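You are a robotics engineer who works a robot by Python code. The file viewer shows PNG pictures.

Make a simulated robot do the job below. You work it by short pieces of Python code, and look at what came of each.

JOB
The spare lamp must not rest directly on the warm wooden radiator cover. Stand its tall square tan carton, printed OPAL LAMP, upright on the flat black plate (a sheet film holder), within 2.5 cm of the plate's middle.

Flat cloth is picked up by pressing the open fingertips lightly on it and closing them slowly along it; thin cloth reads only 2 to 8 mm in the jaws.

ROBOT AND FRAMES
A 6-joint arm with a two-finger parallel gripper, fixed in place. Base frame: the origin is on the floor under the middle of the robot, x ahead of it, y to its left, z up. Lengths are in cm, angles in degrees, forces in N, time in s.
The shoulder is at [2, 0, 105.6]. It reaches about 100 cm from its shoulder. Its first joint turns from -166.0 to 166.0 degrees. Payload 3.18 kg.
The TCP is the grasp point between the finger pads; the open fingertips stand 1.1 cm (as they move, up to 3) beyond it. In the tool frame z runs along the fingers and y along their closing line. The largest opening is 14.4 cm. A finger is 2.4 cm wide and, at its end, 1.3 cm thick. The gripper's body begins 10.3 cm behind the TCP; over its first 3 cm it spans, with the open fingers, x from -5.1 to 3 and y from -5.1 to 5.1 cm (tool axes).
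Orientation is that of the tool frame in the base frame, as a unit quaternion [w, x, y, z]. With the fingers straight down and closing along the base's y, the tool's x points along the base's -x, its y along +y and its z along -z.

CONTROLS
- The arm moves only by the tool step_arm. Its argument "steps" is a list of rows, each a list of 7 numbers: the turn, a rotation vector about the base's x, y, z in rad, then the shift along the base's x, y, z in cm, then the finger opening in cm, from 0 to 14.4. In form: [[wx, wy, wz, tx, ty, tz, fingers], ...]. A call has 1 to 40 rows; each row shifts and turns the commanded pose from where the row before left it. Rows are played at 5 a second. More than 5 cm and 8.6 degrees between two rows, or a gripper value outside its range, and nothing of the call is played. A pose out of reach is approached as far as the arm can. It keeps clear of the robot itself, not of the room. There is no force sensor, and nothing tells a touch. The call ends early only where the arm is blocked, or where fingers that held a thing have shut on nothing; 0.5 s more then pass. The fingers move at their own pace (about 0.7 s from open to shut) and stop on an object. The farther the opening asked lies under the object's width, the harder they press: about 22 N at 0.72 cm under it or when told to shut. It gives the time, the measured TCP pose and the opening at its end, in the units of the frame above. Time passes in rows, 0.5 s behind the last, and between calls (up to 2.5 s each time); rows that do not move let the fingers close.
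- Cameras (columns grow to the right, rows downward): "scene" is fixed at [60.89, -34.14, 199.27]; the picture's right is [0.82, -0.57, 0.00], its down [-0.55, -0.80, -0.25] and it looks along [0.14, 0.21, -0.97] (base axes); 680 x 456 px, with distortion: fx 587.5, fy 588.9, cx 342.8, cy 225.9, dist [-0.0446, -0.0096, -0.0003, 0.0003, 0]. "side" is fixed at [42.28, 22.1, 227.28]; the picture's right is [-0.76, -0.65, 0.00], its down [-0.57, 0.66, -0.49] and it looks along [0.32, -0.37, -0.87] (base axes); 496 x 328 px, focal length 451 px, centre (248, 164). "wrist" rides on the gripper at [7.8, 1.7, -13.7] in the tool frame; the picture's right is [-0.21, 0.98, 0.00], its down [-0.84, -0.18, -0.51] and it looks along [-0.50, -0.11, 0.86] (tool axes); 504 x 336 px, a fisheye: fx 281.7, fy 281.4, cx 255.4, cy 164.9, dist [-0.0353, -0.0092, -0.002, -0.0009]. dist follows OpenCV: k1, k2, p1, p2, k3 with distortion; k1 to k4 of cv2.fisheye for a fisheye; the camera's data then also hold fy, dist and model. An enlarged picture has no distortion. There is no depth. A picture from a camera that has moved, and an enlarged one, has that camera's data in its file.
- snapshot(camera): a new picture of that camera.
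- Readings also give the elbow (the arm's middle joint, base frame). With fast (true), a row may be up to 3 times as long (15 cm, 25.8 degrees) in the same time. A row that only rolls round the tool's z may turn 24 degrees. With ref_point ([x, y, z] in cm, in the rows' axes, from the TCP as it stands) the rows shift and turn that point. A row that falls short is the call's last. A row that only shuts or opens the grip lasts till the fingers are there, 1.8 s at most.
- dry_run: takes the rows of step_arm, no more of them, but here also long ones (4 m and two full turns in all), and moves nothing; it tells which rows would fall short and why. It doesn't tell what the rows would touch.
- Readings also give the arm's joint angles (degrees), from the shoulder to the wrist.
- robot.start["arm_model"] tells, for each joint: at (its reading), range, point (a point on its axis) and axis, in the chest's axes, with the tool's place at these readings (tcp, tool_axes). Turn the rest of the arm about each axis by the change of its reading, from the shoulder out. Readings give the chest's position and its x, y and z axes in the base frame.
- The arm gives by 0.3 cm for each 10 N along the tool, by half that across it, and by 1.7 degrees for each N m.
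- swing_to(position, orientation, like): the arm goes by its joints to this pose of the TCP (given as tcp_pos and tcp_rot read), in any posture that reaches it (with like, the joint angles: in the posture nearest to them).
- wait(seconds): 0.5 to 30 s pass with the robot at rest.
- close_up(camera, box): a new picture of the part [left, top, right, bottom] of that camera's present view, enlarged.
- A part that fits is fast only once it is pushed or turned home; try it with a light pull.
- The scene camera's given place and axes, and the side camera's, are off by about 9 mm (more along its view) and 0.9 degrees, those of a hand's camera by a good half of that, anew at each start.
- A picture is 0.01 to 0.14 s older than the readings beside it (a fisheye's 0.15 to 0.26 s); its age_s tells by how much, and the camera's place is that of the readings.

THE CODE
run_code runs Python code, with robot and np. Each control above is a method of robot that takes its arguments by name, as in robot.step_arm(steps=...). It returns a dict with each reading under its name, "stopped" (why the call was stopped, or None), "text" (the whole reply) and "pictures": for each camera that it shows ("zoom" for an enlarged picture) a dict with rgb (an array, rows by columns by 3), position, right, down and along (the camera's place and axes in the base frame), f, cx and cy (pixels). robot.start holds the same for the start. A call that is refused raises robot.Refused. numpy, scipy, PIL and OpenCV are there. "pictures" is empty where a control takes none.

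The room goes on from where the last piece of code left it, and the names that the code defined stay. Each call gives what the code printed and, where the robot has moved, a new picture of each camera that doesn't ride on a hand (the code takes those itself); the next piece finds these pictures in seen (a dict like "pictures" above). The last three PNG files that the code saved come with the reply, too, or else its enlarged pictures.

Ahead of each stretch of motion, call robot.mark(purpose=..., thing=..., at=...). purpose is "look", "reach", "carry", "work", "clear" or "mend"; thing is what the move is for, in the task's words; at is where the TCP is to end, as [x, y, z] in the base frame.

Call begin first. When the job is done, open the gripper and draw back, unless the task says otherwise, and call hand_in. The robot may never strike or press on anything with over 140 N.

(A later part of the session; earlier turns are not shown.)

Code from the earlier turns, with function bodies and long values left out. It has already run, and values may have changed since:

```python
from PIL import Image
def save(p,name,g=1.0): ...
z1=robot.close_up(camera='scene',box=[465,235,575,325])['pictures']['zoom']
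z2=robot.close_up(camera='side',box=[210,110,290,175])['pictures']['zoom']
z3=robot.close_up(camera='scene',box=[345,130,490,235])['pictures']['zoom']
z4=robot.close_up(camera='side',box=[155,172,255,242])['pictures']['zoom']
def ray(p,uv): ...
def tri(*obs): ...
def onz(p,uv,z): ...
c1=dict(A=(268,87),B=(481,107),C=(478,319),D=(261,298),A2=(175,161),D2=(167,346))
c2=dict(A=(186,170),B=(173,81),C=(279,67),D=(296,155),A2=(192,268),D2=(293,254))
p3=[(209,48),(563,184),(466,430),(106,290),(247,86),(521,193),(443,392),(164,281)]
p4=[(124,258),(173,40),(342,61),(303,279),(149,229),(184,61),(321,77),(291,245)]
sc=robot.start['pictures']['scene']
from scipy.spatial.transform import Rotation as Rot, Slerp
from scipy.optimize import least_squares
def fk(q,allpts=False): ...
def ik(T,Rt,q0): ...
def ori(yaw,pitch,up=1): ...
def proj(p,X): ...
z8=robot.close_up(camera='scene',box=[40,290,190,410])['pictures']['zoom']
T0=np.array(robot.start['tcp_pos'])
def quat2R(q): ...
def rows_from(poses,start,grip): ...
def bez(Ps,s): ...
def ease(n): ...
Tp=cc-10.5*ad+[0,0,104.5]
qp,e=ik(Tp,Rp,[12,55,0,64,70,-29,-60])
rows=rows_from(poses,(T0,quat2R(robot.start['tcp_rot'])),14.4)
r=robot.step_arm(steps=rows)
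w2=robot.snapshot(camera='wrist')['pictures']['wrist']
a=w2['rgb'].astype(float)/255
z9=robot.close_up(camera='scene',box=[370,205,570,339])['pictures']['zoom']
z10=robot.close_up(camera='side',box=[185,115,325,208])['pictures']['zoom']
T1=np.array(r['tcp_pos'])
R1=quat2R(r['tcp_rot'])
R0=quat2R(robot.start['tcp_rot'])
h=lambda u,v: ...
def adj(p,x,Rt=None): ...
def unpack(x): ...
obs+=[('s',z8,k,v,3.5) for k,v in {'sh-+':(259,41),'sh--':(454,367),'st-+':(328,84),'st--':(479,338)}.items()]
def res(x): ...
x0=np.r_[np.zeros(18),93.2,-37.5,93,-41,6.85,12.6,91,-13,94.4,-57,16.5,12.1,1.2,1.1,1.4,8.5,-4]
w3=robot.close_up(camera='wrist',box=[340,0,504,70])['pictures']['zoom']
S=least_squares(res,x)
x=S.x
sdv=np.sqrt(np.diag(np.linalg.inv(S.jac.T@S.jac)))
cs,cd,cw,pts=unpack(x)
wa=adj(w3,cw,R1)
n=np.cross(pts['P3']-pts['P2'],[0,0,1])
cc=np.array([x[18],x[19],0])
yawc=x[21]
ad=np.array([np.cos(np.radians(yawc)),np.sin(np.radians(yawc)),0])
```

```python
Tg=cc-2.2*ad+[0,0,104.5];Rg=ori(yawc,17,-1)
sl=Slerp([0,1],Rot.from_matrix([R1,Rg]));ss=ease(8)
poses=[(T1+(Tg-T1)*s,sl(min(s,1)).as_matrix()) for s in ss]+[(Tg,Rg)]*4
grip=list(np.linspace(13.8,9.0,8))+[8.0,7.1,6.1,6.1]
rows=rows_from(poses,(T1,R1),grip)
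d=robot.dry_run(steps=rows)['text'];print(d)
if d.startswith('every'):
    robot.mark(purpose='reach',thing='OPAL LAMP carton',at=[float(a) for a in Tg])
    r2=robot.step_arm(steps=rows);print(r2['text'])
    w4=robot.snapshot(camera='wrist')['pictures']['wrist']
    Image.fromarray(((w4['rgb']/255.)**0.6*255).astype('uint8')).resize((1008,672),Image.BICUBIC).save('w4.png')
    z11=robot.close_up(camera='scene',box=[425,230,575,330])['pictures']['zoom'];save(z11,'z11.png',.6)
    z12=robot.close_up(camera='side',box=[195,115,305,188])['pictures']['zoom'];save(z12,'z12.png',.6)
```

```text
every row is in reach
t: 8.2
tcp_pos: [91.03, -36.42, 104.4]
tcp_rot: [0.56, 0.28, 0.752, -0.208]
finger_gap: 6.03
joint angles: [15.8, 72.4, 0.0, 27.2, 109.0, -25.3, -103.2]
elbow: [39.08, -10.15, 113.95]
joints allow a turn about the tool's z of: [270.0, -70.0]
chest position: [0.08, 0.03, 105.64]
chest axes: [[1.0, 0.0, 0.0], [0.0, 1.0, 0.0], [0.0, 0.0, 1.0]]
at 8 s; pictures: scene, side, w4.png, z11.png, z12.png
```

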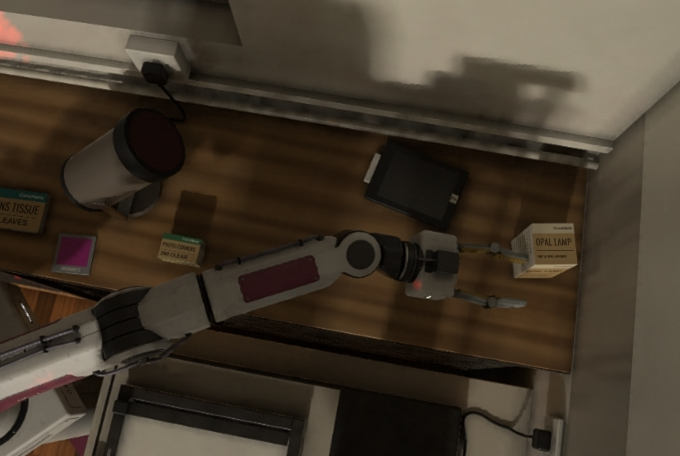

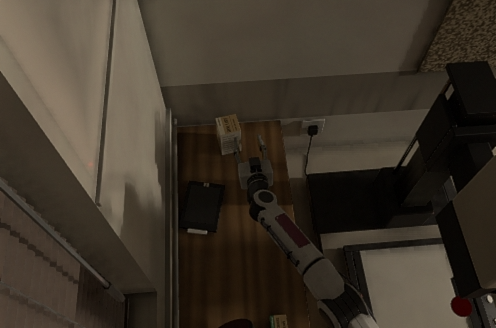

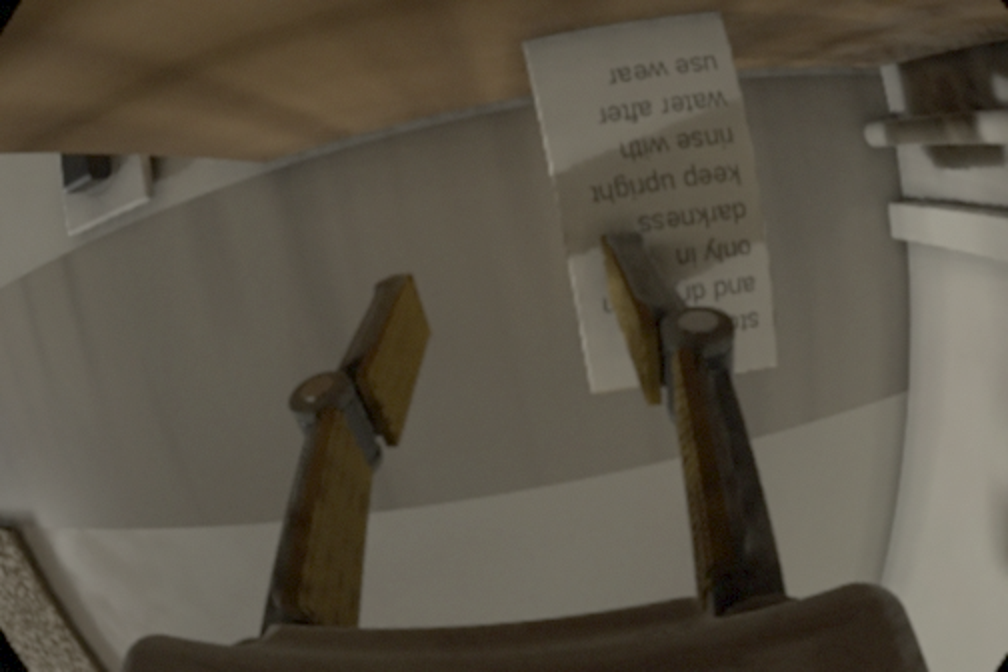

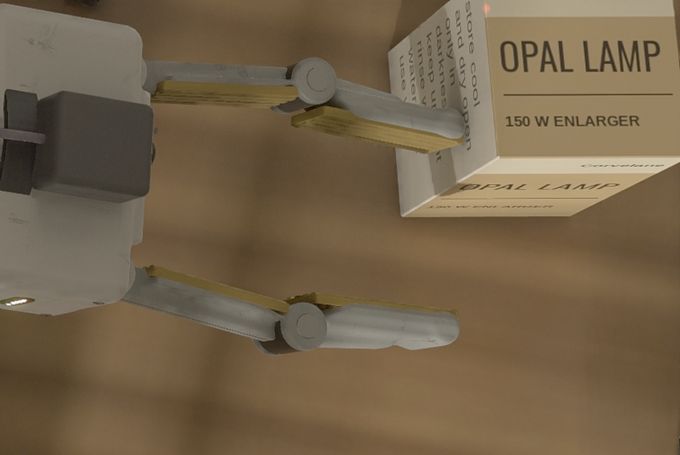

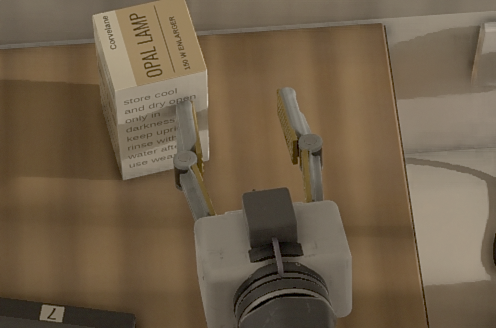

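```python
z13=robot.close_up(camera='scene',box=[485,205,605,295])['pictures']['zoom'];save(z13,'z13.png',.6)
z14=robot.close_up(camera='side',box=[190,105,275,165])['pictures']['zoom'];save(z14,'z14.png',.6)
w5=robot.snapshot(camera='wrist')['pictures']['wrist']
Image.fromarray(((w5['rgb']/255.)**0.6*255).astype('uint8')).resize((1008,672),Image.BICUBIC).save('w5.png')
print(np.array(rows))
```

```text
[[-0.   -0.    0.    0.33 -0.33  0.01 13.8 ]
 [-0.   -0.    0.    0.81 -0.81  0.01 13.11]
 [-0.   -0.    0.    0.87 -0.87  0.01 12.43]
 [-0.   -0.    0.    0.87 -0.87  0.01 11.74]
 [-0.   -0.    0.    0.87 -0.87  0.01 11.06]
 [-0.   -0.    0.    0.87 -0.87  0.01 10.37]
 [-0.   -0.    0.    0.81 -0.81  0.01  9.69]
 [-0.   -0.    0.    0.33 -0.33  0.01  9.  ]
 [-0.    0.   -0.    0.    0.    0.    8.  ]
 [ 0.    0.    0.    0.    0.    0.    7.1 ]
 [ 0.    0.    0.    0.    0.    0.    6.1 ]
 [ 0.    0.    0.    0.    0.    0.    6.1 ]]
at 8 s; pictures: z13.png, z14.png, w5.png
```

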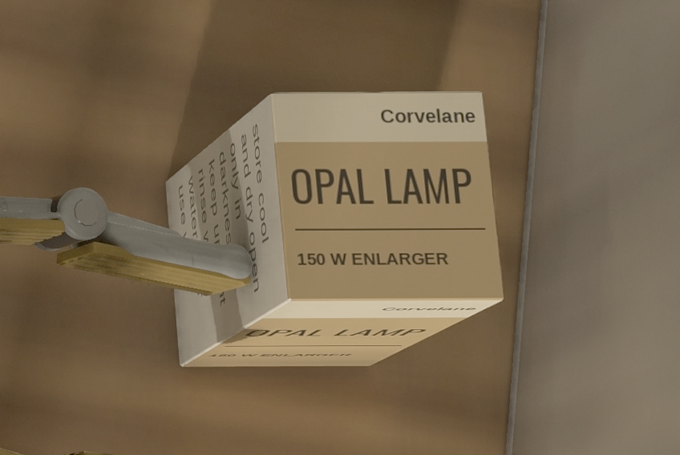

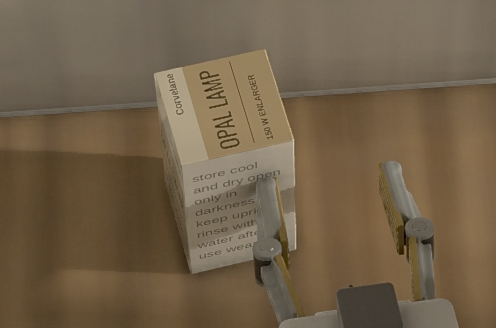

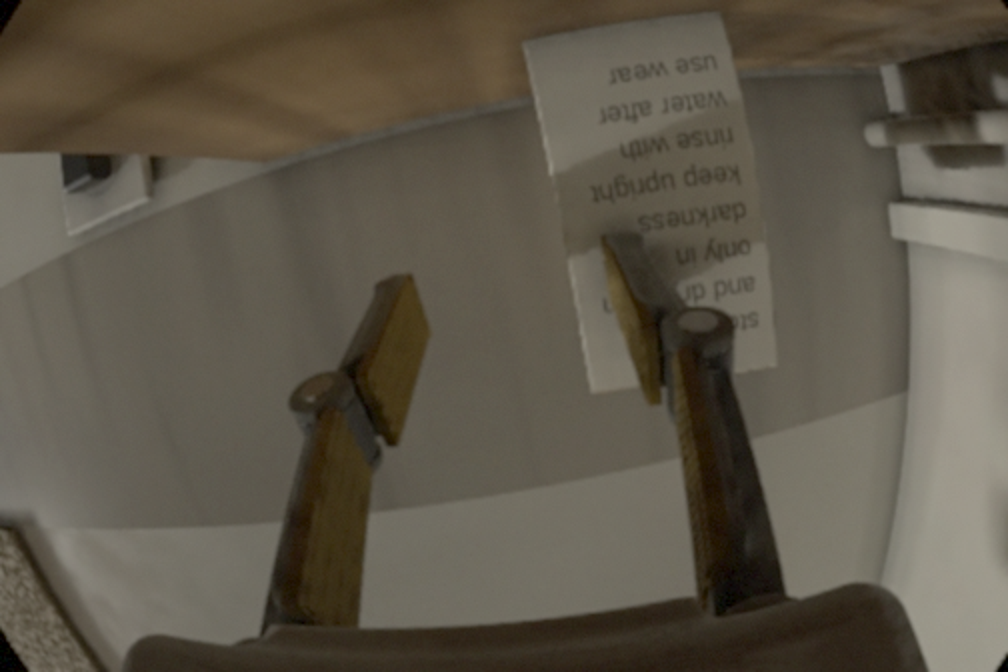

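```python
Wc,Hc,Zc=x[22],x[23],x[20]
loc={}
for k,(i,j) in dict(A=(-1,1),B=(1,1),C=(1,-1),D=(-1,-1)).items():
    loc[k+'2']=np.array([i*Wc/2,j*Wc/2,0]);loc[k]=np.array([i*Wc/2,j*Wc/2,Hc])
def fitc(views,y0):
    def f(y):
        Rm=Rot.from_euler('ZYX',y[3:],degrees=True).as_matrix();o=[]
        for p,dd in views:
            for k,uv in dd.items(): o+=list(proj(p,y[:3]+Rm@loc[k])[0]-uv)
        return np.array(o)
    s=least_squares(f,y0);y=s.x;Rm=Rot.from_euler('ZYX',y[3:],degrees=True).as_matrix()
    print('pose',y,'rms',np.sqrt((s.fun**2).mean()))
    return y,{k:y[:3]+Rm@v for k,v in loc.items()}
T2=np.array(r2['tcp_pos']);R2=quat2R(r2['tcp_rot'])
v1=(adj(z13,cs),dict(A=(273,93),B=(482,92),C=(503,298),D=(289,299),A2=(166,182),D2=(181,366),C2=(369,366)))
v2=(adj(z14,cd),dict(A=(181,165),B=(154,74),C=(265,49),D=(294,139),A2=(191,273),D2=(296,249)))
v3=(adj(w5,cw,R2),{k:h(*v) for k,v in dict(A2=(720,12),D2=(524,43),A=(777,366),D=(591,393)).items()})
y,K=fitc([v1,v2],[99,-36,95.6,-35,0,0])
y,K=fitc([v1,v2,v3],[99,-36,95.6,-35,0,0])
for k,v in K.items(): print(k,v,R2.T@(v-T2),np.linalg.norm(v[:2]-[2,0]))
for n,X in (('tip L top',tri((adj(z13,cs),(251,279)),(v3[0],h(608,295)))),('tip R top',tri((adj(z11,cs),(457,311)),(v3[0],h(431,330)),(adj(z14,cd),(380,163))))):
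    print(n,X,R2.T@(X[0]-T2))
for uv in [(545,0),(510,450)]: print('end of cover',onz(adj(z13,cs),uv,Zc))
```

```text
pose [ 99.62 -36.3   95.53 -34.75   0.12  -0.27] rms 0.7312396952183133
pose [ 99.55 -36.3   95.7  -34.63   0.1   -0.26] rms 1.2848811544190453
A2 [ 98.69 -31.61  95.69] [7.59 8.64 5.04] 101.72680523906376
A [ 98.74 -31.58 107.96] [-4.17  8.7   1.54] 101.76236523713776
B2 [104.23 -35.44  95.68] [ 5.68  9.36 11.47] 108.20371013855346
B [104.28 -35.41 107.95] [-6.08  9.43  7.96] 108.23843023560855
C2 [100.41 -40.99  95.71] [ 5.44  2.67 12.15] 106.60000403372176
C [100.45 -40.95 107.98] [-6.32  2.73  8.64] 106.63175493576362
D2 [ 94.86 -37.16  95.72] [7.35 1.94 5.73] 100.01929907375494
D [ 94.91 -37.12 107.99] [-4.41  2.01  2.22] 100.05174496372412
tip L top (array([ 95.45, -36.16, 104.66]), [np.float64(0.21842974429246204), np.float64(0.21842974429246553)]) [-1.16  3.09  2.97]
tip R top (array([ 91.32, -40.76, 104.69]), [np.float64(0.038205757159712576), np.float64(0.09434897654317223), np.float64(0.056856262250050554)]) [-1.16 -3.1   2.84]
end of cover [114.44 -34.23  95.6 ]
end of cover [102.56 -46.12  95.6 ]
at 8 s; pictures: none, as the robot has not moved
```

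```python
for rr in (r,r2):
    a,b=fk(rr['joint angles']);print(a,rr['tcp_pos'],np.degrees(Rot.from_matrix(b@quat2R(rr['tcp_rot']).T).as_rotvec()))
Tcmd=Tp+(Tg-T1);print('cmd',Tcmd)
ca=np.array([np.cos(np.radians(y[3])),np.sin(np.radians(y[3])),0])
def target(yaw,pitch,ov,ztip=106.5):
    R=ori(yaw,pitch,-1);f=np.array([np.cos(np.radians(yaw)),np.sin(np.radians(yaw)),0]);l=R[:,1]
    ft=K['A']@f+ov
    Q=K['D']+ca*((ft-K['D']@f)/(ca@f))
    tip=f*ft+l*(K['A']@l+Q@l)/2+[0,0,ztip]
    return tip-2.85*R[:,2],R
for yaw,pitch in ((-27.5,5),(-25,5),(-27.5,3),(-31,5)):
    for ov in (0.5,0.8,1.0,1.2,1.5):
        T,R=target(yaw,pitch,ov);q,e=ik(T,R,[17,75,0,25,100,-12,-100])
        print(yaw,pitch,ov,T,q.round(1),round(e,2),robot.dry_run(steps=rows_from([(T,R)],(T2,R2),10))['text'])
```

```text
[ 85.29 -30.43 104.43] [85.25, -30.43, 104.41] [-0.18 -0.01  0.03]
[ 91.03 -36.37 104.35] [91.03, -36.42, 104.4] [0.02 0.07 0.04]
cmd [ 91.06 -36.37 104.59]
-27.5 5 0.5 [ 95.08 -33.54 106.75] [ 17.   75.2   0.   26.1  59.4 -12.1 -57.9] 0.0 every row is in reach
-27.5 5 0.8 [ 95.34 -33.69 106.75] [ 17.1  77.3   0.   21.7  69.7 -11.1 -68.4] 0.0 every row is in reach
-27.5 5 1.0 [ 95.51 -33.8  106.75] [ 17.1  79.5   0.   16.9  82.9 -10.4 -81.9] 0.0 every row is in reach
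-27.5 5 1.2 [ 95.68 -33.9  106.75] [ 17.2  81.7   0.   12.   96.9 -10.3 -96.1] 0.13 every row is in reach
-27.5 5 1.5 [ 95.94 -34.06 106.75] [ 17.3  81.8   0.   12.   96.5 -10.1 -95.7] 0.41 would fall short: row 1 (row 1: the arm is stretched; short by 0.9 cm and 2.0 degrees; no clear posture reaches the last pose from here)
-25 5 0.5 [ 95.16 -33.73 106.75] [ 18.   74.9   0.   26.7  46.5  -9.6 -45.5] 0.0 every row is in reach
-25 5 0.8 [ 95.42 -33.88 106.75] [ 18.1  76.9   0.   22.5  57.8  -8.1 -56.9] 0.0 every row is in reach
-25 5 1.0 [ 95.59 -33.98 106.75] [ 18.1  78.9   0.   18.2  73.2  -7.1 -72.5] 0.0 every row is in reach
-25 5 1.2 [ 95.77 -34.08 106.75] [ 18.2  81.7   0.   12.  100.2  -6.9 -99.7] 0.09 every row is in reach
-25 5 1.5 [ 96.03 -34.23 106.75] [ 18.2  81.8   0.   12.   99.6  -6.8 -99.1] 0.38 would fall short: row 1 (row 1: the arm is stretched; short by 0.7 cm and 2.0 degrees; no clear posture reaches the last pose from here)
-27.5 3 0.5 [ 95.08 -33.54 106.65] [ 17.   75.4   0.   27.5  47.2 -14.3 -45.8] 0.0 every row is in reach
-27.5 3 0.8 [ 95.33 -33.69 106.65] [ 17.1  77.2   0.   23.6  53.7 -12.9 -52.5] 0.0 every row is in reach
-27.5 3 1.0 [ 95.5  -33.79 106.65] [ 17.1  78.8   0.   20.   61.  -11.9 -59.9] 0.0 every row is in reach
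-27.5 3 1.2 [ 95.68 -33.9  106.65] [ 17.1  82.5   0.   12.   81.6 -10.4 -81. ] 0.02 every row is in reach
-27.5 3 1.5 [ 95.93 -34.05 106.65] [ 17.2  82.6   0.   12.   81.2 -10.3 -80.5] 0.3 would fall short: row 1 (row 1: the arm is stretched; short by 0.6 cm and 2.0 degrees; no clear posture reaches the last pose from here)
-31 5 0.5 [ 94.99 -33.28 106.75] [ 15.6  76.5   0.   23.3  73.5 -16.  -71.5] 0.0 every row is in reach
-31 5 0.8 [ 95.24 -33.44 106.75] [ 15.7  79.5   0.   16.9  85.6 -15.3 -84.1] 0.0 every row is in reach
-31 5 1.0 [ 95.41 -33.55 106.75] [ 15.7  81.7   0.   12.   95.  -15.2 -93.8] 0.12 every row is in reach
-31 5 1.2 [ 95.58 -33.66 106.75] [ 15.8  81.8   0.   12.   94.8 -15.  -93.7] 0.31 would fall short: row 1 (row 1: the arm is stretched; short by 0.5 cm and 1.0 degrees; no clear posture reaches the last pose from here)
-31 5 1.5 [ 95.83 -33.82 106.75] [ 15.9  81.8   0.   12.   94.5 -14.8 -93.4] 0.58 would fall short: row 1 (row 1: the arm is stretched; short by 1.4 cm and 3.0 degrees; no clear posture reaches the last pose from here)
at 8 s; pictures: scene, side
```

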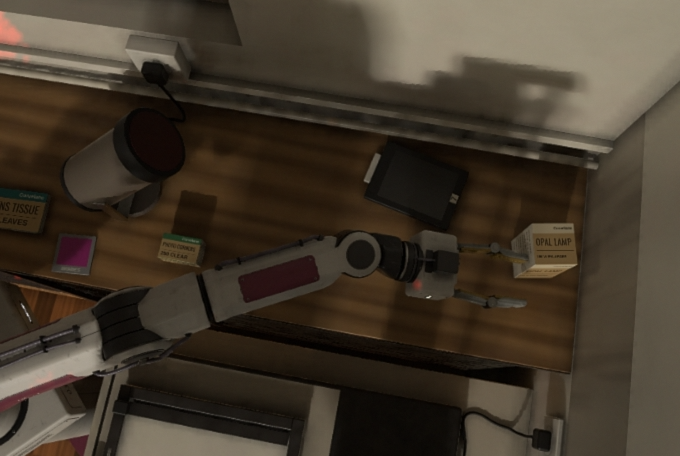

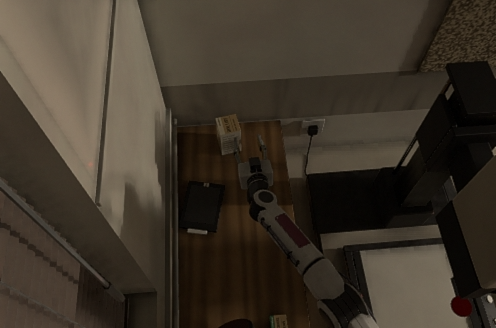

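```python
Tg2,Rg2=target(-27.5,5,1.0,106.45)
qs,_=ik(T2,R2,r2['joint angles']);qe,_=ik(Tg2,Rg2,qs);print(qs,qe)
tipz=lambda g:3-9.4+np.sqrt(9.4**2-(g/2+1.49-2.95)**2)
def clear(X):
    d=Rot.from_euler('z',y[3],degrees=True).inv().apply(X-y[:3])[:2];d=np.abs(d)-Wc/2
    return np.linalg.norm(np.maximum(d,0))+min(d.max(),0)
N=16;ss=ease(N);grip=np.interp(np.arange(N),[0,5,N],[6.8,10.5,10.5]);poses=[];q=qs.copy()
for s,g in zip(ss,grip):
    q[3]=bez([qs[3],58,42,qe[3]],s);q[4]=bez([qs[4],78,72,qe[4]],s)
    u=np.clip((s-.04)/.75,0,1);u=u*u*(3-2*u)
    az=np.interp(u,[0,1],[np.arctan2(T2[1],T2[0]-2),np.arctan2(Tg2[1],Tg2[0]-2)]);yw=np.radians(np.interp(u,[0,1],[np.degrees(np.arctan2(R2[1,2],R2[0,2])),-27.5]));zz=T2[2]+u*(Tg2[2]-T2[2])
    def f(v):
        qq=q.copy();qq[[0,1,5,6]]=v;a,b=fk(qq)
        return [100*(np.arctan2(a[1],a[0]-2)-az),a[2]-zz,30*(np.arctan2(b[1,2],b[0,2])-yw),30*b[2,1]]
    q[[0,1,5,6]]=least_squares(f,q[[0,1,5,6]]).x
    T,R=fk(q);poses.append((T,R))
    print(T,q.round(0),'pitch %.1f'%np.degrees(np.arcsin(-R[2,2])),'cam z %.1f'%(T+R@[7.8,1.7,-13.7])[2],'clr',np.array([clear(T+R@[0,sy*g/2,tipz(g)]) for sy in(1,-1)]))
rows=rows_from(poses,(T2,R2),grip);print(robot.dry_run(steps=rows)['text'])
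```

```text
[  15.83   72.44    0.     27.08  109.01  -25.32 -103.21] [ 17.12  79.5    0.    16.97  82.45 -10.43 -81.41]
[ 90.92 -36.37 104.4 ] [  16.   72.    0.   28.  108.  -25. -102.] pitch 16.7 cam z 100.9 clr [0.66 5.45]
[ 90.58 -36.23 104.4 ] [ 16.  70.   0.  32. 104. -25. -98.] pitch 16.7 cam z 100.9 clr [1.06 5.99]
[ 90.2  -35.94 104.47] [ 16.  68.   0.  36.  99. -24. -92.] pitch 16.7 cam z 100.9 clr [1.63 6.5 ]
[ 89.96 -35.51 104.65] [ 16.  66.   0.  40.  94. -23. -87.] pitch 16.4 cam z 101.0 clr [2.21 6.79]
[ 89.99 -35.03 104.92] [ 16.  65.   0.  43.  89. -21. -83.] pitch 16.1 cam z 101.2 clr [2.69 6.83]
[ 90.25 -34.54 105.24] [ 16.  64.   0.  44.  85. -19. -80.] pitch 15.6 cam z 101.4 clr [3.04 6.63]
[ 90.72 -34.09 105.59] [ 16.  64.   0.  44.  82. -17. -77.] pitch 15.1 cam z 101.6 clr [3.09 5.85]
[ 91.35 -33.7  105.93] [ 17.  65.   0.  43.  80. -15. -76.] pitch 14.4 cam z 101.8 clr [2.97 4.95]
[ 92.09 -33.4  106.24] [ 17.  66.   0.  41.  79. -13. -75.] pitch 13.6 cam z 101.9 clr [2.7  4.01]
[ 92.88 -33.23 106.49] [ 17.  67.   0.  38.  78. -12. -75.] pitch 12.5 cam z 101.8 clr [2.41 3.12]
[ 93.65 -33.21 106.65] [ 17.  69.   0.  35.  78. -11. -75.] pitch 11.2 cam z 101.7 clr [2.16 2.44]
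[ 94.32 -33.37 106.7 ] [ 17.  72.   0.  30.  78. -10. -76.] pitch 9.6 cam z 101.3 clr [1.9  2.13]
[ 94.88 -33.57 106.7 ] [ 17.  74.   0.  26.  79. -10. -78.] pitch 7.9 cam z 100.9 clr [1.78 1.97]
[ 95.26 -33.71 106.7 ] [ 17.  77.   0.  21.  81. -10. -79.] pitch 6.4 cam z 100.5 clr [1.81 1.87]
[ 95.46 -33.78 106.7 ] [ 17.  79.   0.  18.  82. -10. -81.] pitch 5.4 cam z 100.2 clr [1.86 1.82]
[ 95.51 -33.8  106.7 ] [ 17.  79.   0.  17.  82. -10. -81.] pitch 5.0 cam z 100.1 clr [1.88 1.8 ]
every row is in reach
at 8 s; pictures: scene, side
```

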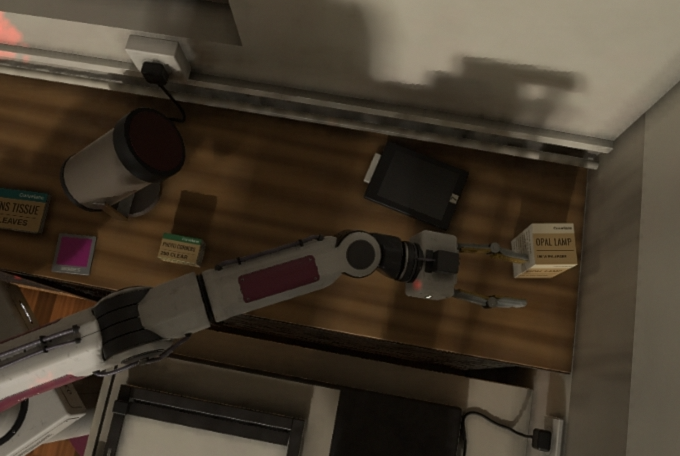

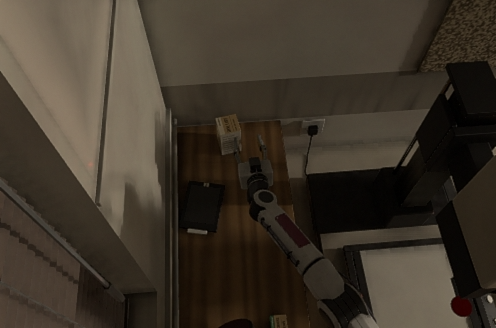

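```python
robot.mark(purpose='mend',thing='OPAL LAMP carton',at=[float(a) for a in Tg2])
r3=robot.step_arm(steps=rows);print(r3['text'])
def looks(b1,b2):
    w=robot.snapshot(camera='wrist')['pictures']['wrist']
    Image.fromarray(((w['rgb']/255.)**0.6*255).astype('uint8')).resize((1008,672),Image.BICUBIC).save('w.png')
    a=robot.close_up(camera='scene',box=b1)['pictures']['zoom'];save(a,'a.png',.6)
    b=robot.close_up(camera='side',box=b2)['pictures']['zoom'];save(b,'b.png',.6)
    return w,a,b
L3=looks([470,200,605,295],[185,105,280,170])
```

```text
t: 12.0
tcp_pos: [95.44, -33.69, 106.66]
tcp_rot: [0.656, 0.174, 0.716, -0.163]
finger_gap: 10.5
joint angles: [17.0, 78.8, 0.0, 18.7, 77.1, -10.8, -76.2]
elbow: [39.56, -11.81, 109.59]
joints allow a turn about the tool's z of: [260.0, -100.0]
chest position: [0.08, 0.03, 105.64]
chest axes: [[1.0, 0.0, 0.0], [0.0, 1.0, 0.0], [0.0, 0.0, 1.0]]
at 12 s; pictures: scene, side, w.png, a.png, b.png
```

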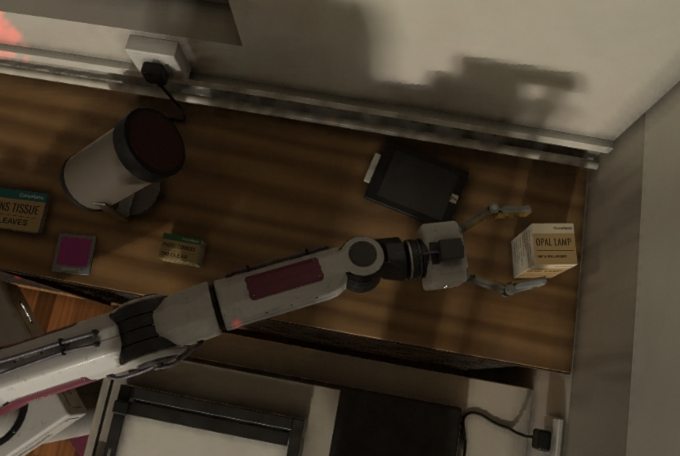

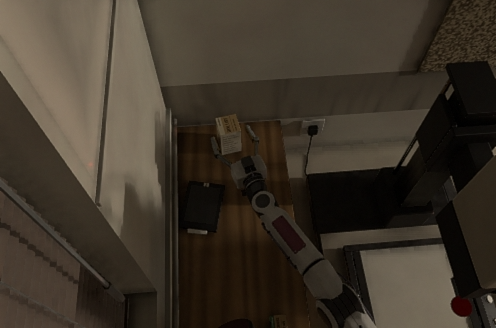

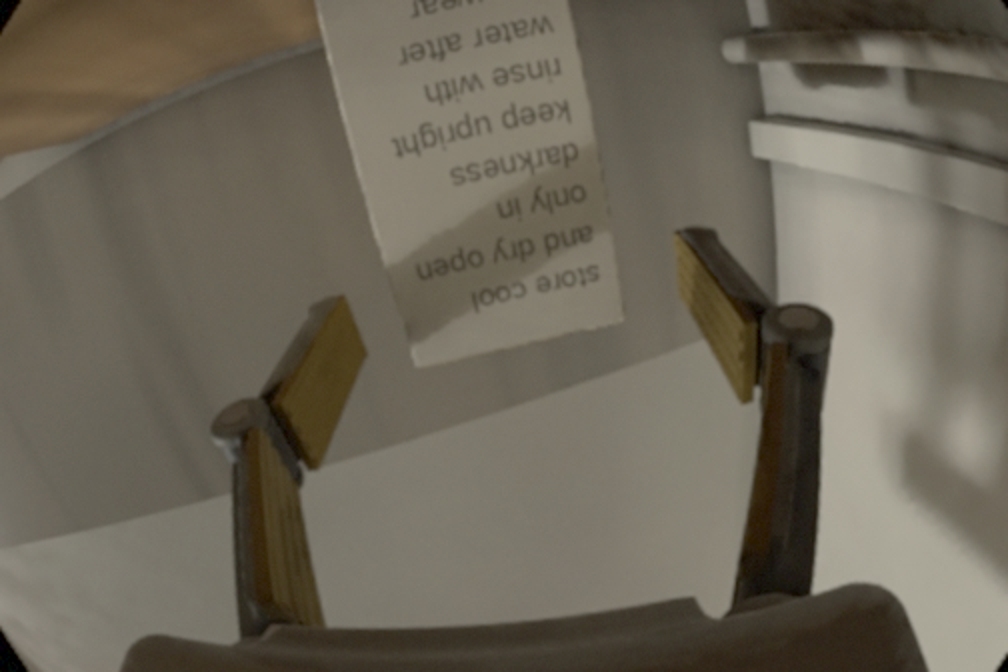

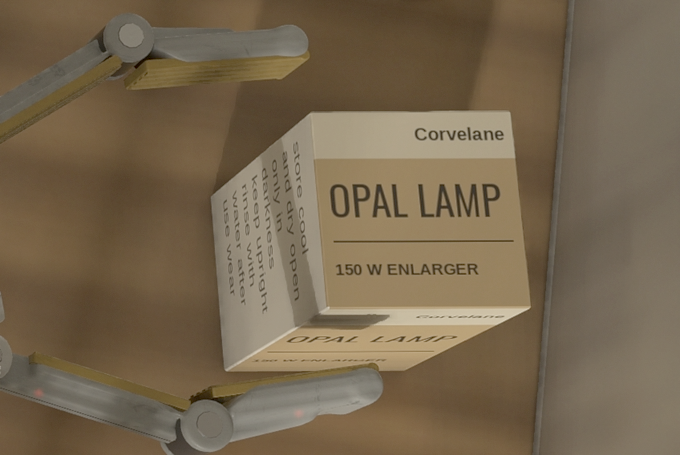

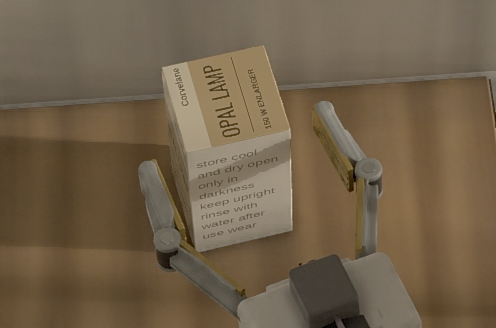

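```python
T3=np.array(r3['tcp_pos']);R3=quat2R(r3['tcp_rot'])
rows=[[0,0,0,0.045,-0.02,0,9.5],[0,0,0,0.045,-0.02,0,8.5]]+[[0,0,0,0,0,0,g] for g in (7.7,7.1,6.6,6.1)]
d=robot.dry_run(steps=rows)['text'];print(d)
if d.startswith('every'):
    robot.mark(purpose='mend',thing='OPAL LAMP carton',at=[float(a) for a in T3+[.09,-.04,0]])
    r4=robot.step_arm(steps=rows);print(r4['text'])
    L4=looks([470,200,605,295],[185,105,280,170])
```

```text
every row is in reach
t: 13.8
tcp_pos: [95.48, -33.64, 106.78]
tcp_rot: [0.658, 0.174, 0.715, -0.162]
finger_gap: 6.78
joint angles: [17.0, 78.7, 0.0, 18.8, 76.6, -10.8, -75.7]
elbow: [39.94, -11.54, 109.7]
joints allow a turn about the tool's z of: [260.0, -100.0]
chest position: [0.07, 0.03, 105.64]
chest axes: [[1.0, 0.0, 0.0001], [0.0, 1.0, 0.0], [-0.0001, 0.0, 1.0]]
at 14 s; pictures: scene, side, w.png, a.png, b.png
```

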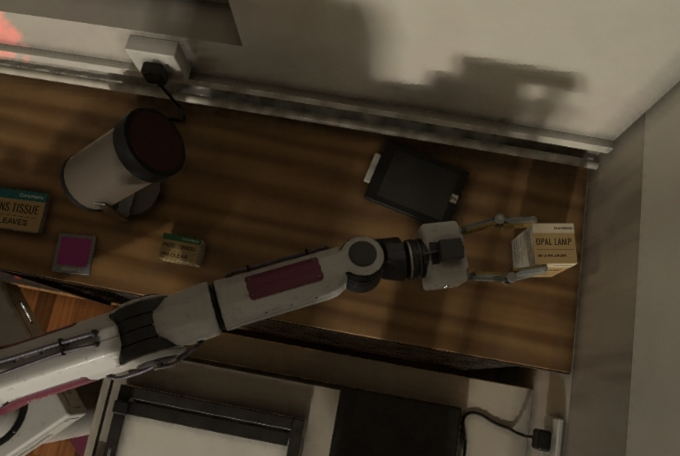

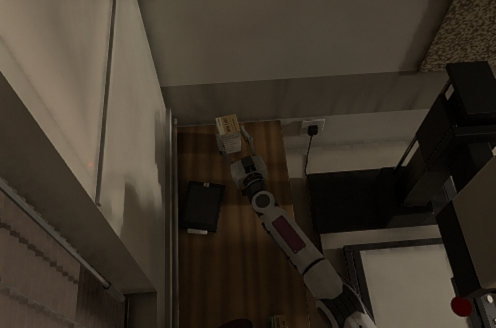

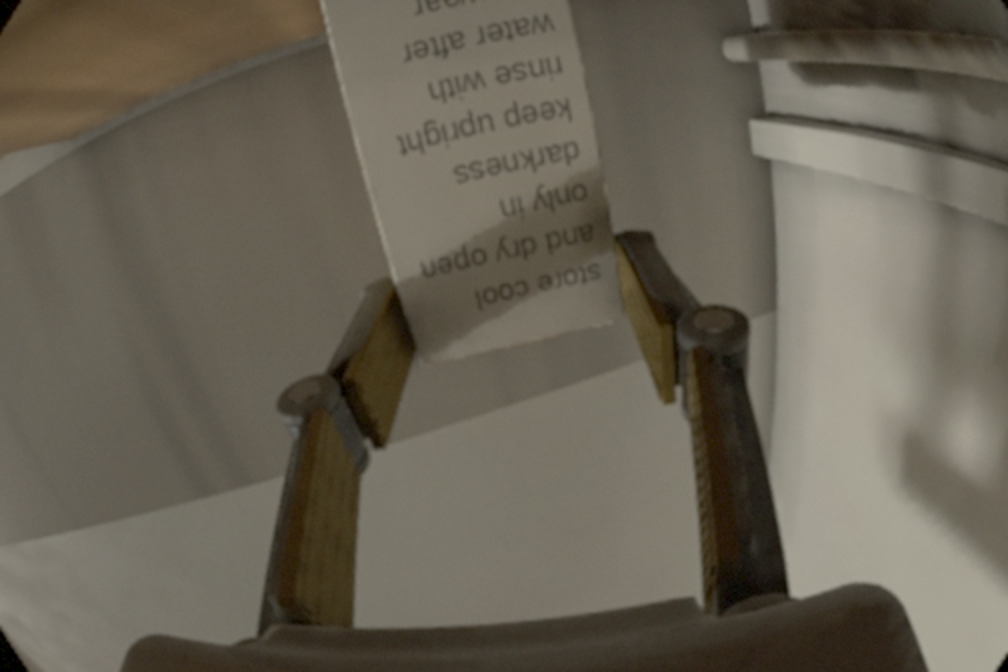

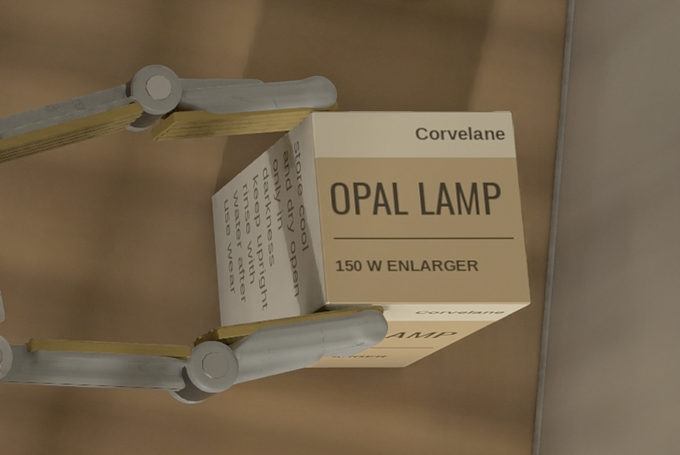

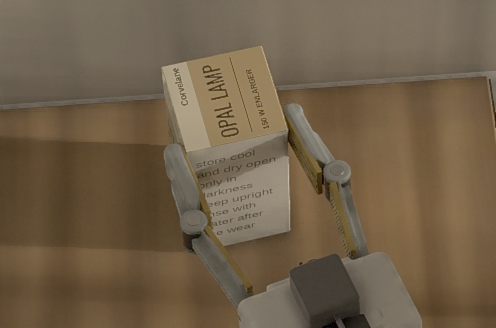

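```python
print('pipe end',tri((adj(sc,cs),(597,165)),(adj(w2,cw,R1),h(812,143))),'trunk',tri((adj(sc,cs),(611,151)),(adj(w2,cw,R1),h(831,215))))
T4=np.array(r4['tcp_pos']);R4=quat2R(r4['tcp_rot'])
rad=(T4-[2,0,T4[2]]);rad/=np.linalg.norm(rad);tan=np.array([-rad[1],rad[0],0])
poses=[];q=np.array(r4['joint angles'])
for s in ease(7):
    T=T4-1.6*s**1.4*rad+[0,0,1.3*s]+0.4*s**2*tan;poses.append((T,R4));q,e=ik(T,R4,q);print(T,q.round(0),round(e,2))
rows=rows_from(poses,(T4,R4),6.1)
d=robot.dry_run(steps=rows)['text'];print(d)
if d.startswith('every'):
    robot.mark(purpose='carry',thing='OPAL LAMP carton',at=[float(a) for a in T])
    r5=robot.step_arm(steps=rows);print(r5['text'])
    L5=looks([460,195,595,290],[185,105,280,170])
```

```text
pipe end (array([119.02, -29.71,  99.71]), [np.float64(0.02622740979859977), np.float64(0.0262274097986024)]) trunk (array([119.42, -29.28, 105.42]), [np.float64(0.12053659315964295), np.float64(0.12053659315963869)])
[ 95.44 -33.62 106.88] [ 17.  78.   0.  20.  72. -11. -71.] 0.0
[ 95.28 -33.54 107.09] [ 17.  76.   0.  23.  65. -12. -64.] 0.0
[ 95.07 -33.42 107.32] [ 17.  75.   0.  27.  59. -12. -57.] 0.0
[ 94.81 -33.25 107.54] [ 17.  73.   0.  30.  54. -13. -52.] 0.0
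[ 94.54 -33.06 107.77] [ 17.  71.   0.  33.  49. -14. -48.] 0.0
[ 94.25 -32.83 107.98] [ 17.  70.   0.  35.  46. -15. -44.] 0.0
[ 94.11 -32.72 108.08] [ 17.  69.   0.  37.  45. -16. -43.] 0.0
every row is in reach
t: 15.6
tcp_pos: [94.26, -32.74, 107.99]
tcp_rot: [0.657, 0.173, 0.715, -0.162]
finger_gap: 6.78
joint angles: [16.6, 69.7, 0.0, 35.9, 46.2, -15.2, -44.5]
elbow: [38.7, -10.69, 115.48]
joints allow a turn about the tool's z of: [220.0, -130.0]
chest position: [0.08, 0.03, 105.64]
chest axes: [[1.0, 0.0, 0.0], [0.0, 1.0, 0.0], [0.0, 0.0, 1.0]]
at 16 s; pictures: scene, side, w.png, a.png, b.png
```

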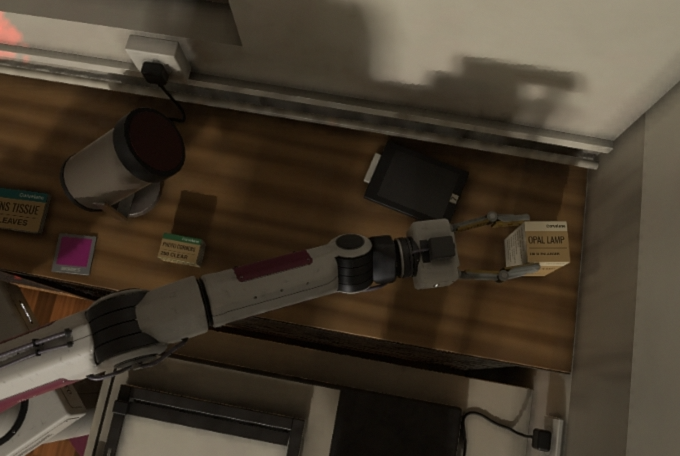

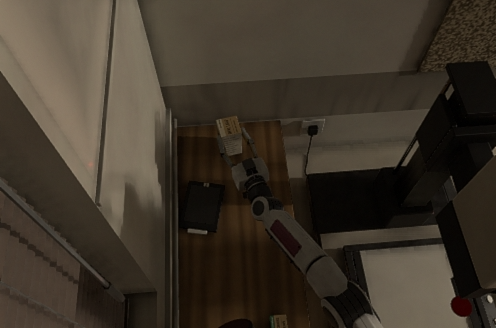

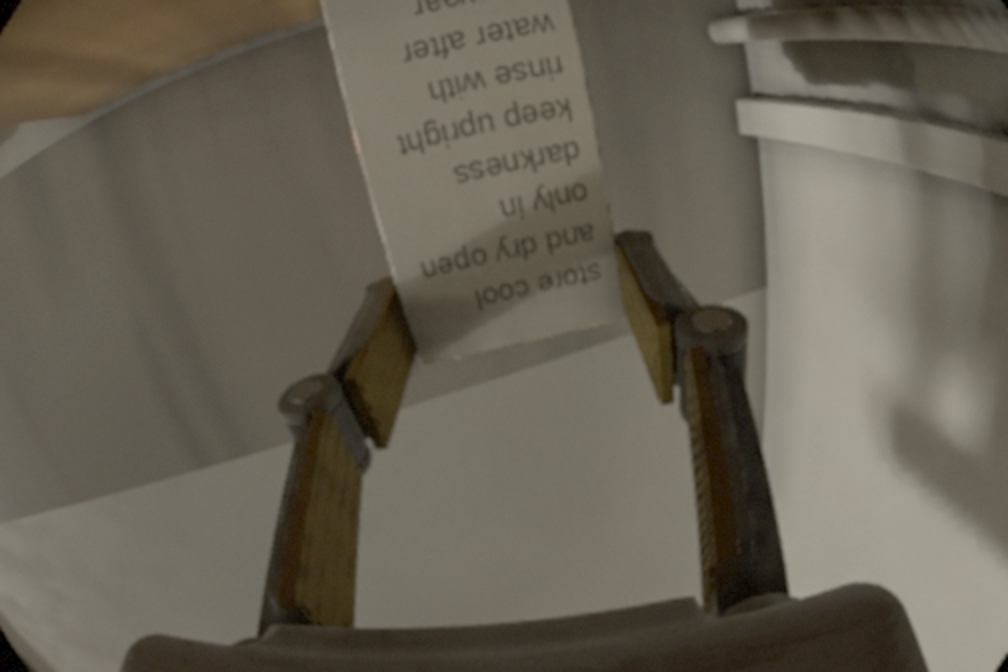

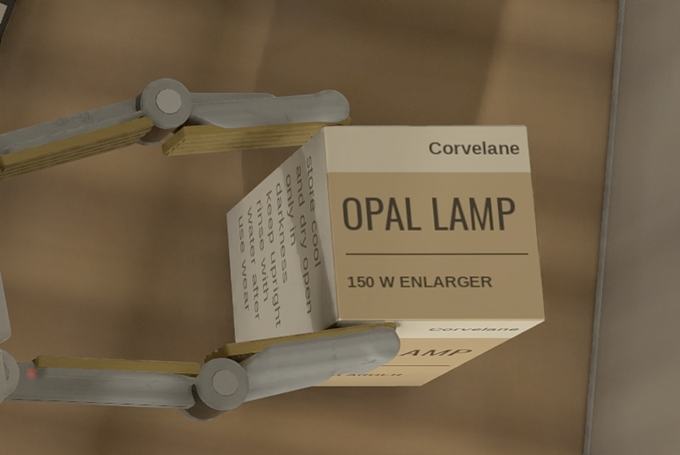

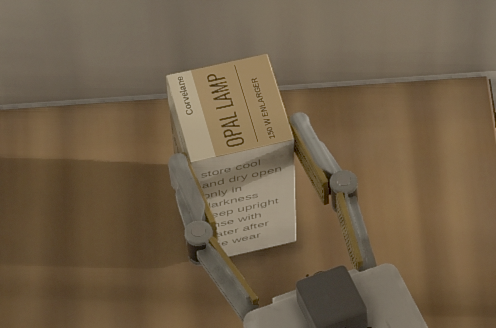

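```python
T5=np.array(r5['tcp_pos']);R5=quat2R(r5['tcp_rot'])
off=R4.T@(np.array([99.63,-36.22,95.6])-T4)
pc=np.array([x[24],x[25],95.6+1.07])
Rpl=Rot.from_euler('z',19.5,degrees=True).as_matrix()@R5
Tpl=pc-Rpl@off;Th=Tpl+[0,0,1.2];print(off,Tpl)
poses=[];q=np.array(r5['joint angles'])
for s in ease(17):
    T=bez([T5,T5+[-2.5,3,3],Th+[1,-4,3],Th],s);u=s*s*(3-2*s)
    R=Rot.from_euler('z',19.5*u,degrees=True).as_matrix()@R5;poses.append((T,R));q,e=ik(T,R,q);print(T+R@off,q.round(0),round(e,2))
rows=rows_from(poses,(T5,R5),6.1)
d=robot.dry_run(steps=rows)['text'];print(d)
if d.startswith('every'):
    robot.mark(purpose='carry',thing='OPAL LAMP carton',at=[float(a) for a in Th])
    r6=robot.step_arm(steps=rows);print(r6['text'])
    L6=looks([345,125,495,235],[150,160,260,242])
```

```text
[10.74 -0.34  5.78] [ 85.96 -12.24 107.85]
[ 98.29 -35.2   96.92] [ 17.  69.   0.  36.  45. -15. -44.] 0.0
[ 98.   -34.78  97.25] [ 16.  68.   0.  39.  42. -16. -41.] 0.0
[ 97.54 -33.96  97.71] [ 16.  66.   0.  43.  38. -18. -36.] 0.0
[ 96.95 -32.74  98.21] [ 16.  63.   0.  49.  32. -19. -30.] 0.0
[ 96.32 -31.22  98.65] [ 15.  60.   0.  54.  27. -21. -25.] 0.0
[ 95.68 -29.51  99.02] [ 15.  57.   0.  59.  21. -22. -19.] 0.0
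[ 95.03 -27.66  99.31] [ 14.  55.   0.  63.  16. -24. -15.] 0.0
[ 94.38 -25.71  99.52] [ 14.  53.   0.  67.  12. -26. -10.] 0.0
[ 93.74 -23.72  99.63] [ 13.  51.   0.  71.   8. -27.  -7.] 0.0
[ 93.13 -21.73  99.65] [ 12.  49.   0.  75.   4. -29.  -4.] 0.0
[ 92.55 -19.81  99.57] [ 12.  48.   0.  78.   2. -31.  -2.] 0.0
[ 92.02 -17.99  99.39] [ 11.  47.   0.  80.  -0. -32.  -0.] 0.0
[ 91.55 -16.34  99.09] [ 10.  46.   0.  82.  -1. -33.   1.] 0.0
[ 91.16 -14.96  98.7 ] [ 10.  45.   0.  84.  -2. -35.   1.] 0.0
[ 90.9  -13.99  98.3 ] [  9.  45.   0.  85.  -2. -36.   1.] 0.0
[ 90.76 -13.46  97.99] [  9.  45.   0.  86.  -1. -36.   1.] 0.0
[ 90.72 -13.3   97.87] [  8.  45.   0.  86.  -1. -37.   0.] 0.0
every row is in reach
t: 19.4
tcp_pos: [85.88, -12.34, 109.17]
tcp_rot: [0.673, 0.049, 0.737, -0.047]
finger_gap: 6.78
joint angles: [8.6, 44.8, 0.0, 86.5, -1.4, -36.1, 0.8]
elbow: [32.16, -4.6, 130.85]
joints allow a turn about the tool's z of: [170.0, -170.0]
chest position: [0.08, 0.03, 105.64]
chest axes: [[1.0, 0.0, 0.0], [0.0, 1.0, 0.0], [0.0, 0.0, 1.0]]
at 19 s; pictures: scene, side, w.png, a.png, b.png
```

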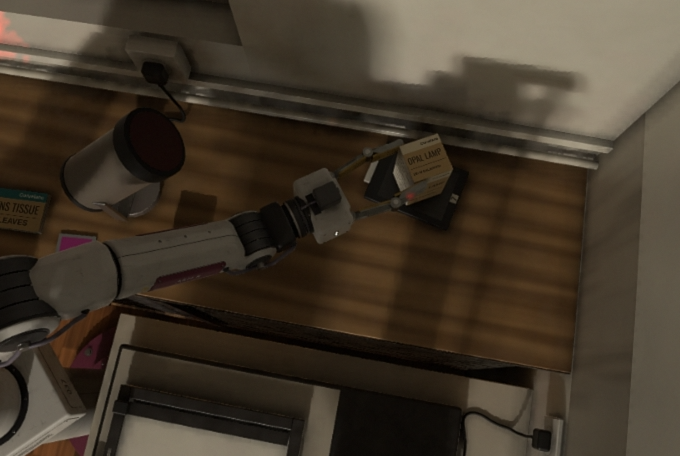

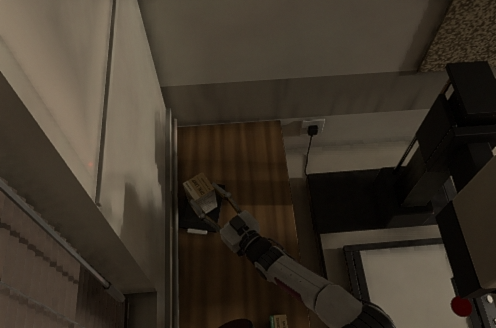

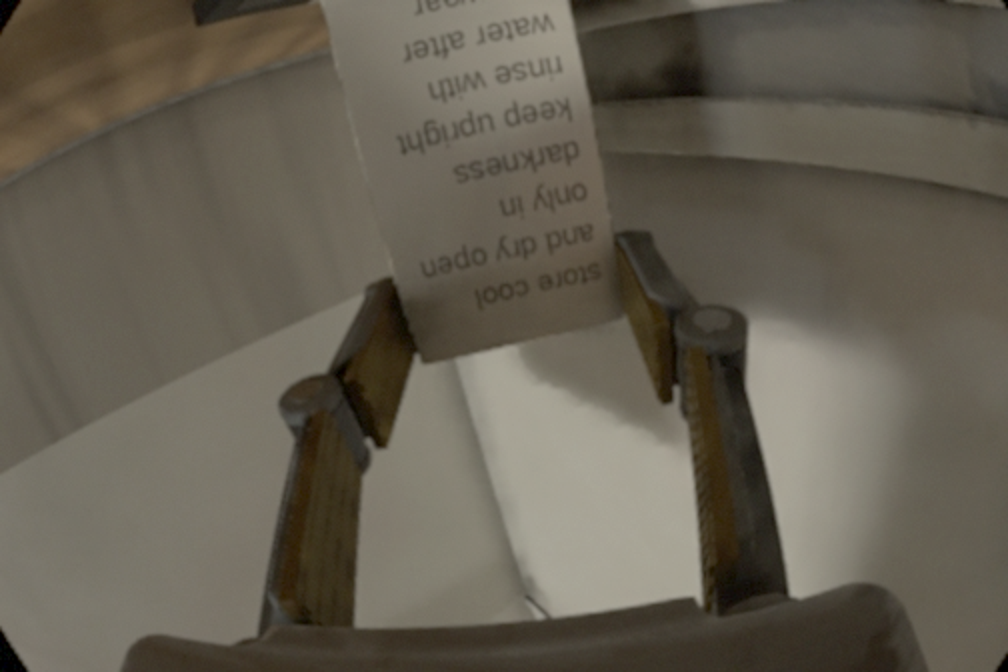

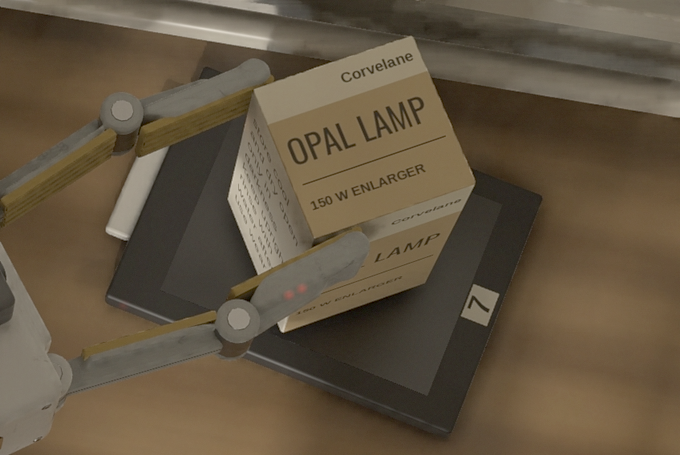

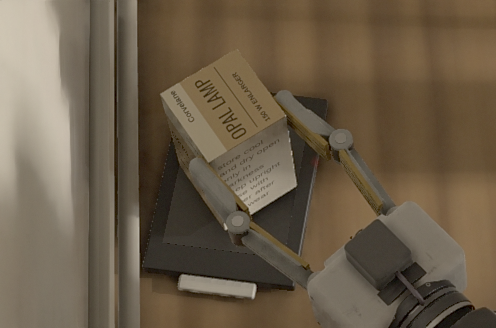

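```python
T6=np.array(r6['tcp_pos']);R6=quat2R(r6['tcp_rot'])
print('by arm',T6+R6@off)
y6,K6=fitc([(adj(L6[1],cs),dict(A=(253,89),B=(412,36),C=(475,183),D=(315,238),A2=(228,198),D2=(283,333),C2=(425,286))),(adj(L6[2],cd),dict(A=(208,162),B=(160,95),C=(238,49),D=(286,115),D2=(297,186)))],[90.7,-13.3,98,-15,0,0])
print('plate corners now',[onz(adj(L6[1],cs),uv,96.69) for uv in[(206,67),(543,196),(449,431),(106,297)]],[pts['P%d'%i] for i in range(4)])
w6=robot.close_up(camera='wrist',box=[80,0,380,110])['pictures']['zoom'];save(w6,'w6.png',.55)
```

```text
by arm [ 90.57 -13.36  97.95]
pose [ 90.46 -13.43  98.17 -15.28   0.35  -0.59] rms 1.3358245657253396
plate corners now [array([91.39, -3.32, 96.69]), array([100.13, -16.97,  96.69]), array([ 90.09, -23.21,  96.69]), array([81.34, -9.66, 96.69])] [array([91.36, -3.29, 96.69]), array([100.07, -16.92,  96.69]), array([ 90.09, -23.3 ,  96.69]), array([81.37, -9.68, 96.69])]
at 19 s; pictures: w6.png
```

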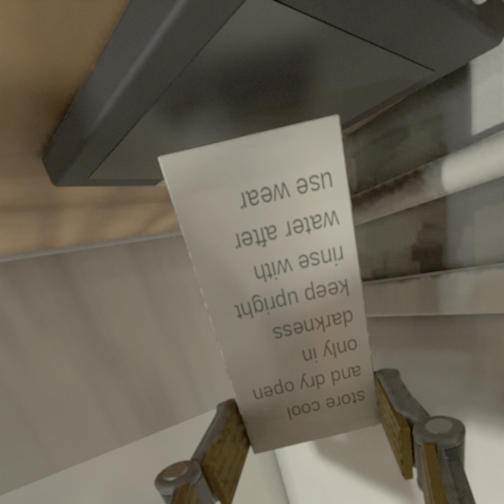

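```python
wa=adj(w6,cw,R6)
def zat(p,uv,xy):
    o,d=ray(p,uv);t=((xy[:2]-o[:2])@d[:2])/(d[:2]@d[:2]);return (o+t*d)[2]
zb=[zat(wa,(339,114),K6['A2']),zat(wa,(159,157),K6['D2'])]
zp=[zat(wa,(436,69),onz(adj(z3,cs),p3[4],96.69)),zat(wa,(90,178),onz(adj(z3,cs),p3[6],96.69))]
gap=np.mean(zb)-np.mean(zp);print(zb,zp,gap)
dz=float(np.clip(gap,1.2,1.45))+0.08
dv=np.array([0.2,0.08,-dz])
rows=rows_from([(T6+dv*s,R6) for s in (0.15,0.42,0.68,0.86,0.96,1)],(T6,R6),6.1)
robot.mark(purpose='carry',thing='OPAL LAMP carton',at=[float(a) for a in T6+dv])
r7=robot.step_arm(steps=rows);print(r7['text'])
L7=looks([345,125,495,235],[150,160,260,242])
w7=robot.close_up(camera='wrist',box=[80,0,380,110])['pictures']['zoom'];save(w7,'w7.png',.55)
```

```text
[np.float64(97.96663214040007), np.float64(98.05983911048358)] [np.float64(96.5249170345965), np.float64(96.70897007898564)] 1.3962920686507516
t: 20.7
tcp_pos: [86.0, -12.35, 107.97]
tcp_rot: [0.675, 0.049, 0.734, -0.047]
finger_gap: 6.78
joint angles: [8.6, 46.2, 0.0, 86.3, -1.4, -37.7, 0.9]
elbow: [32.96, -4.35, 130.08]
joints allow a turn about the tool's z of: [170.0, -170.0]
chest position: [0.07, 0.03, 105.64]
chest axes: [[1.0, 0.0, 0.0001], [0.0, 1.0, 0.0], [-0.0001, 0.0, 1.0]]
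at 21 s; pictures: scene, side, a.png, b.png, w7.png
```

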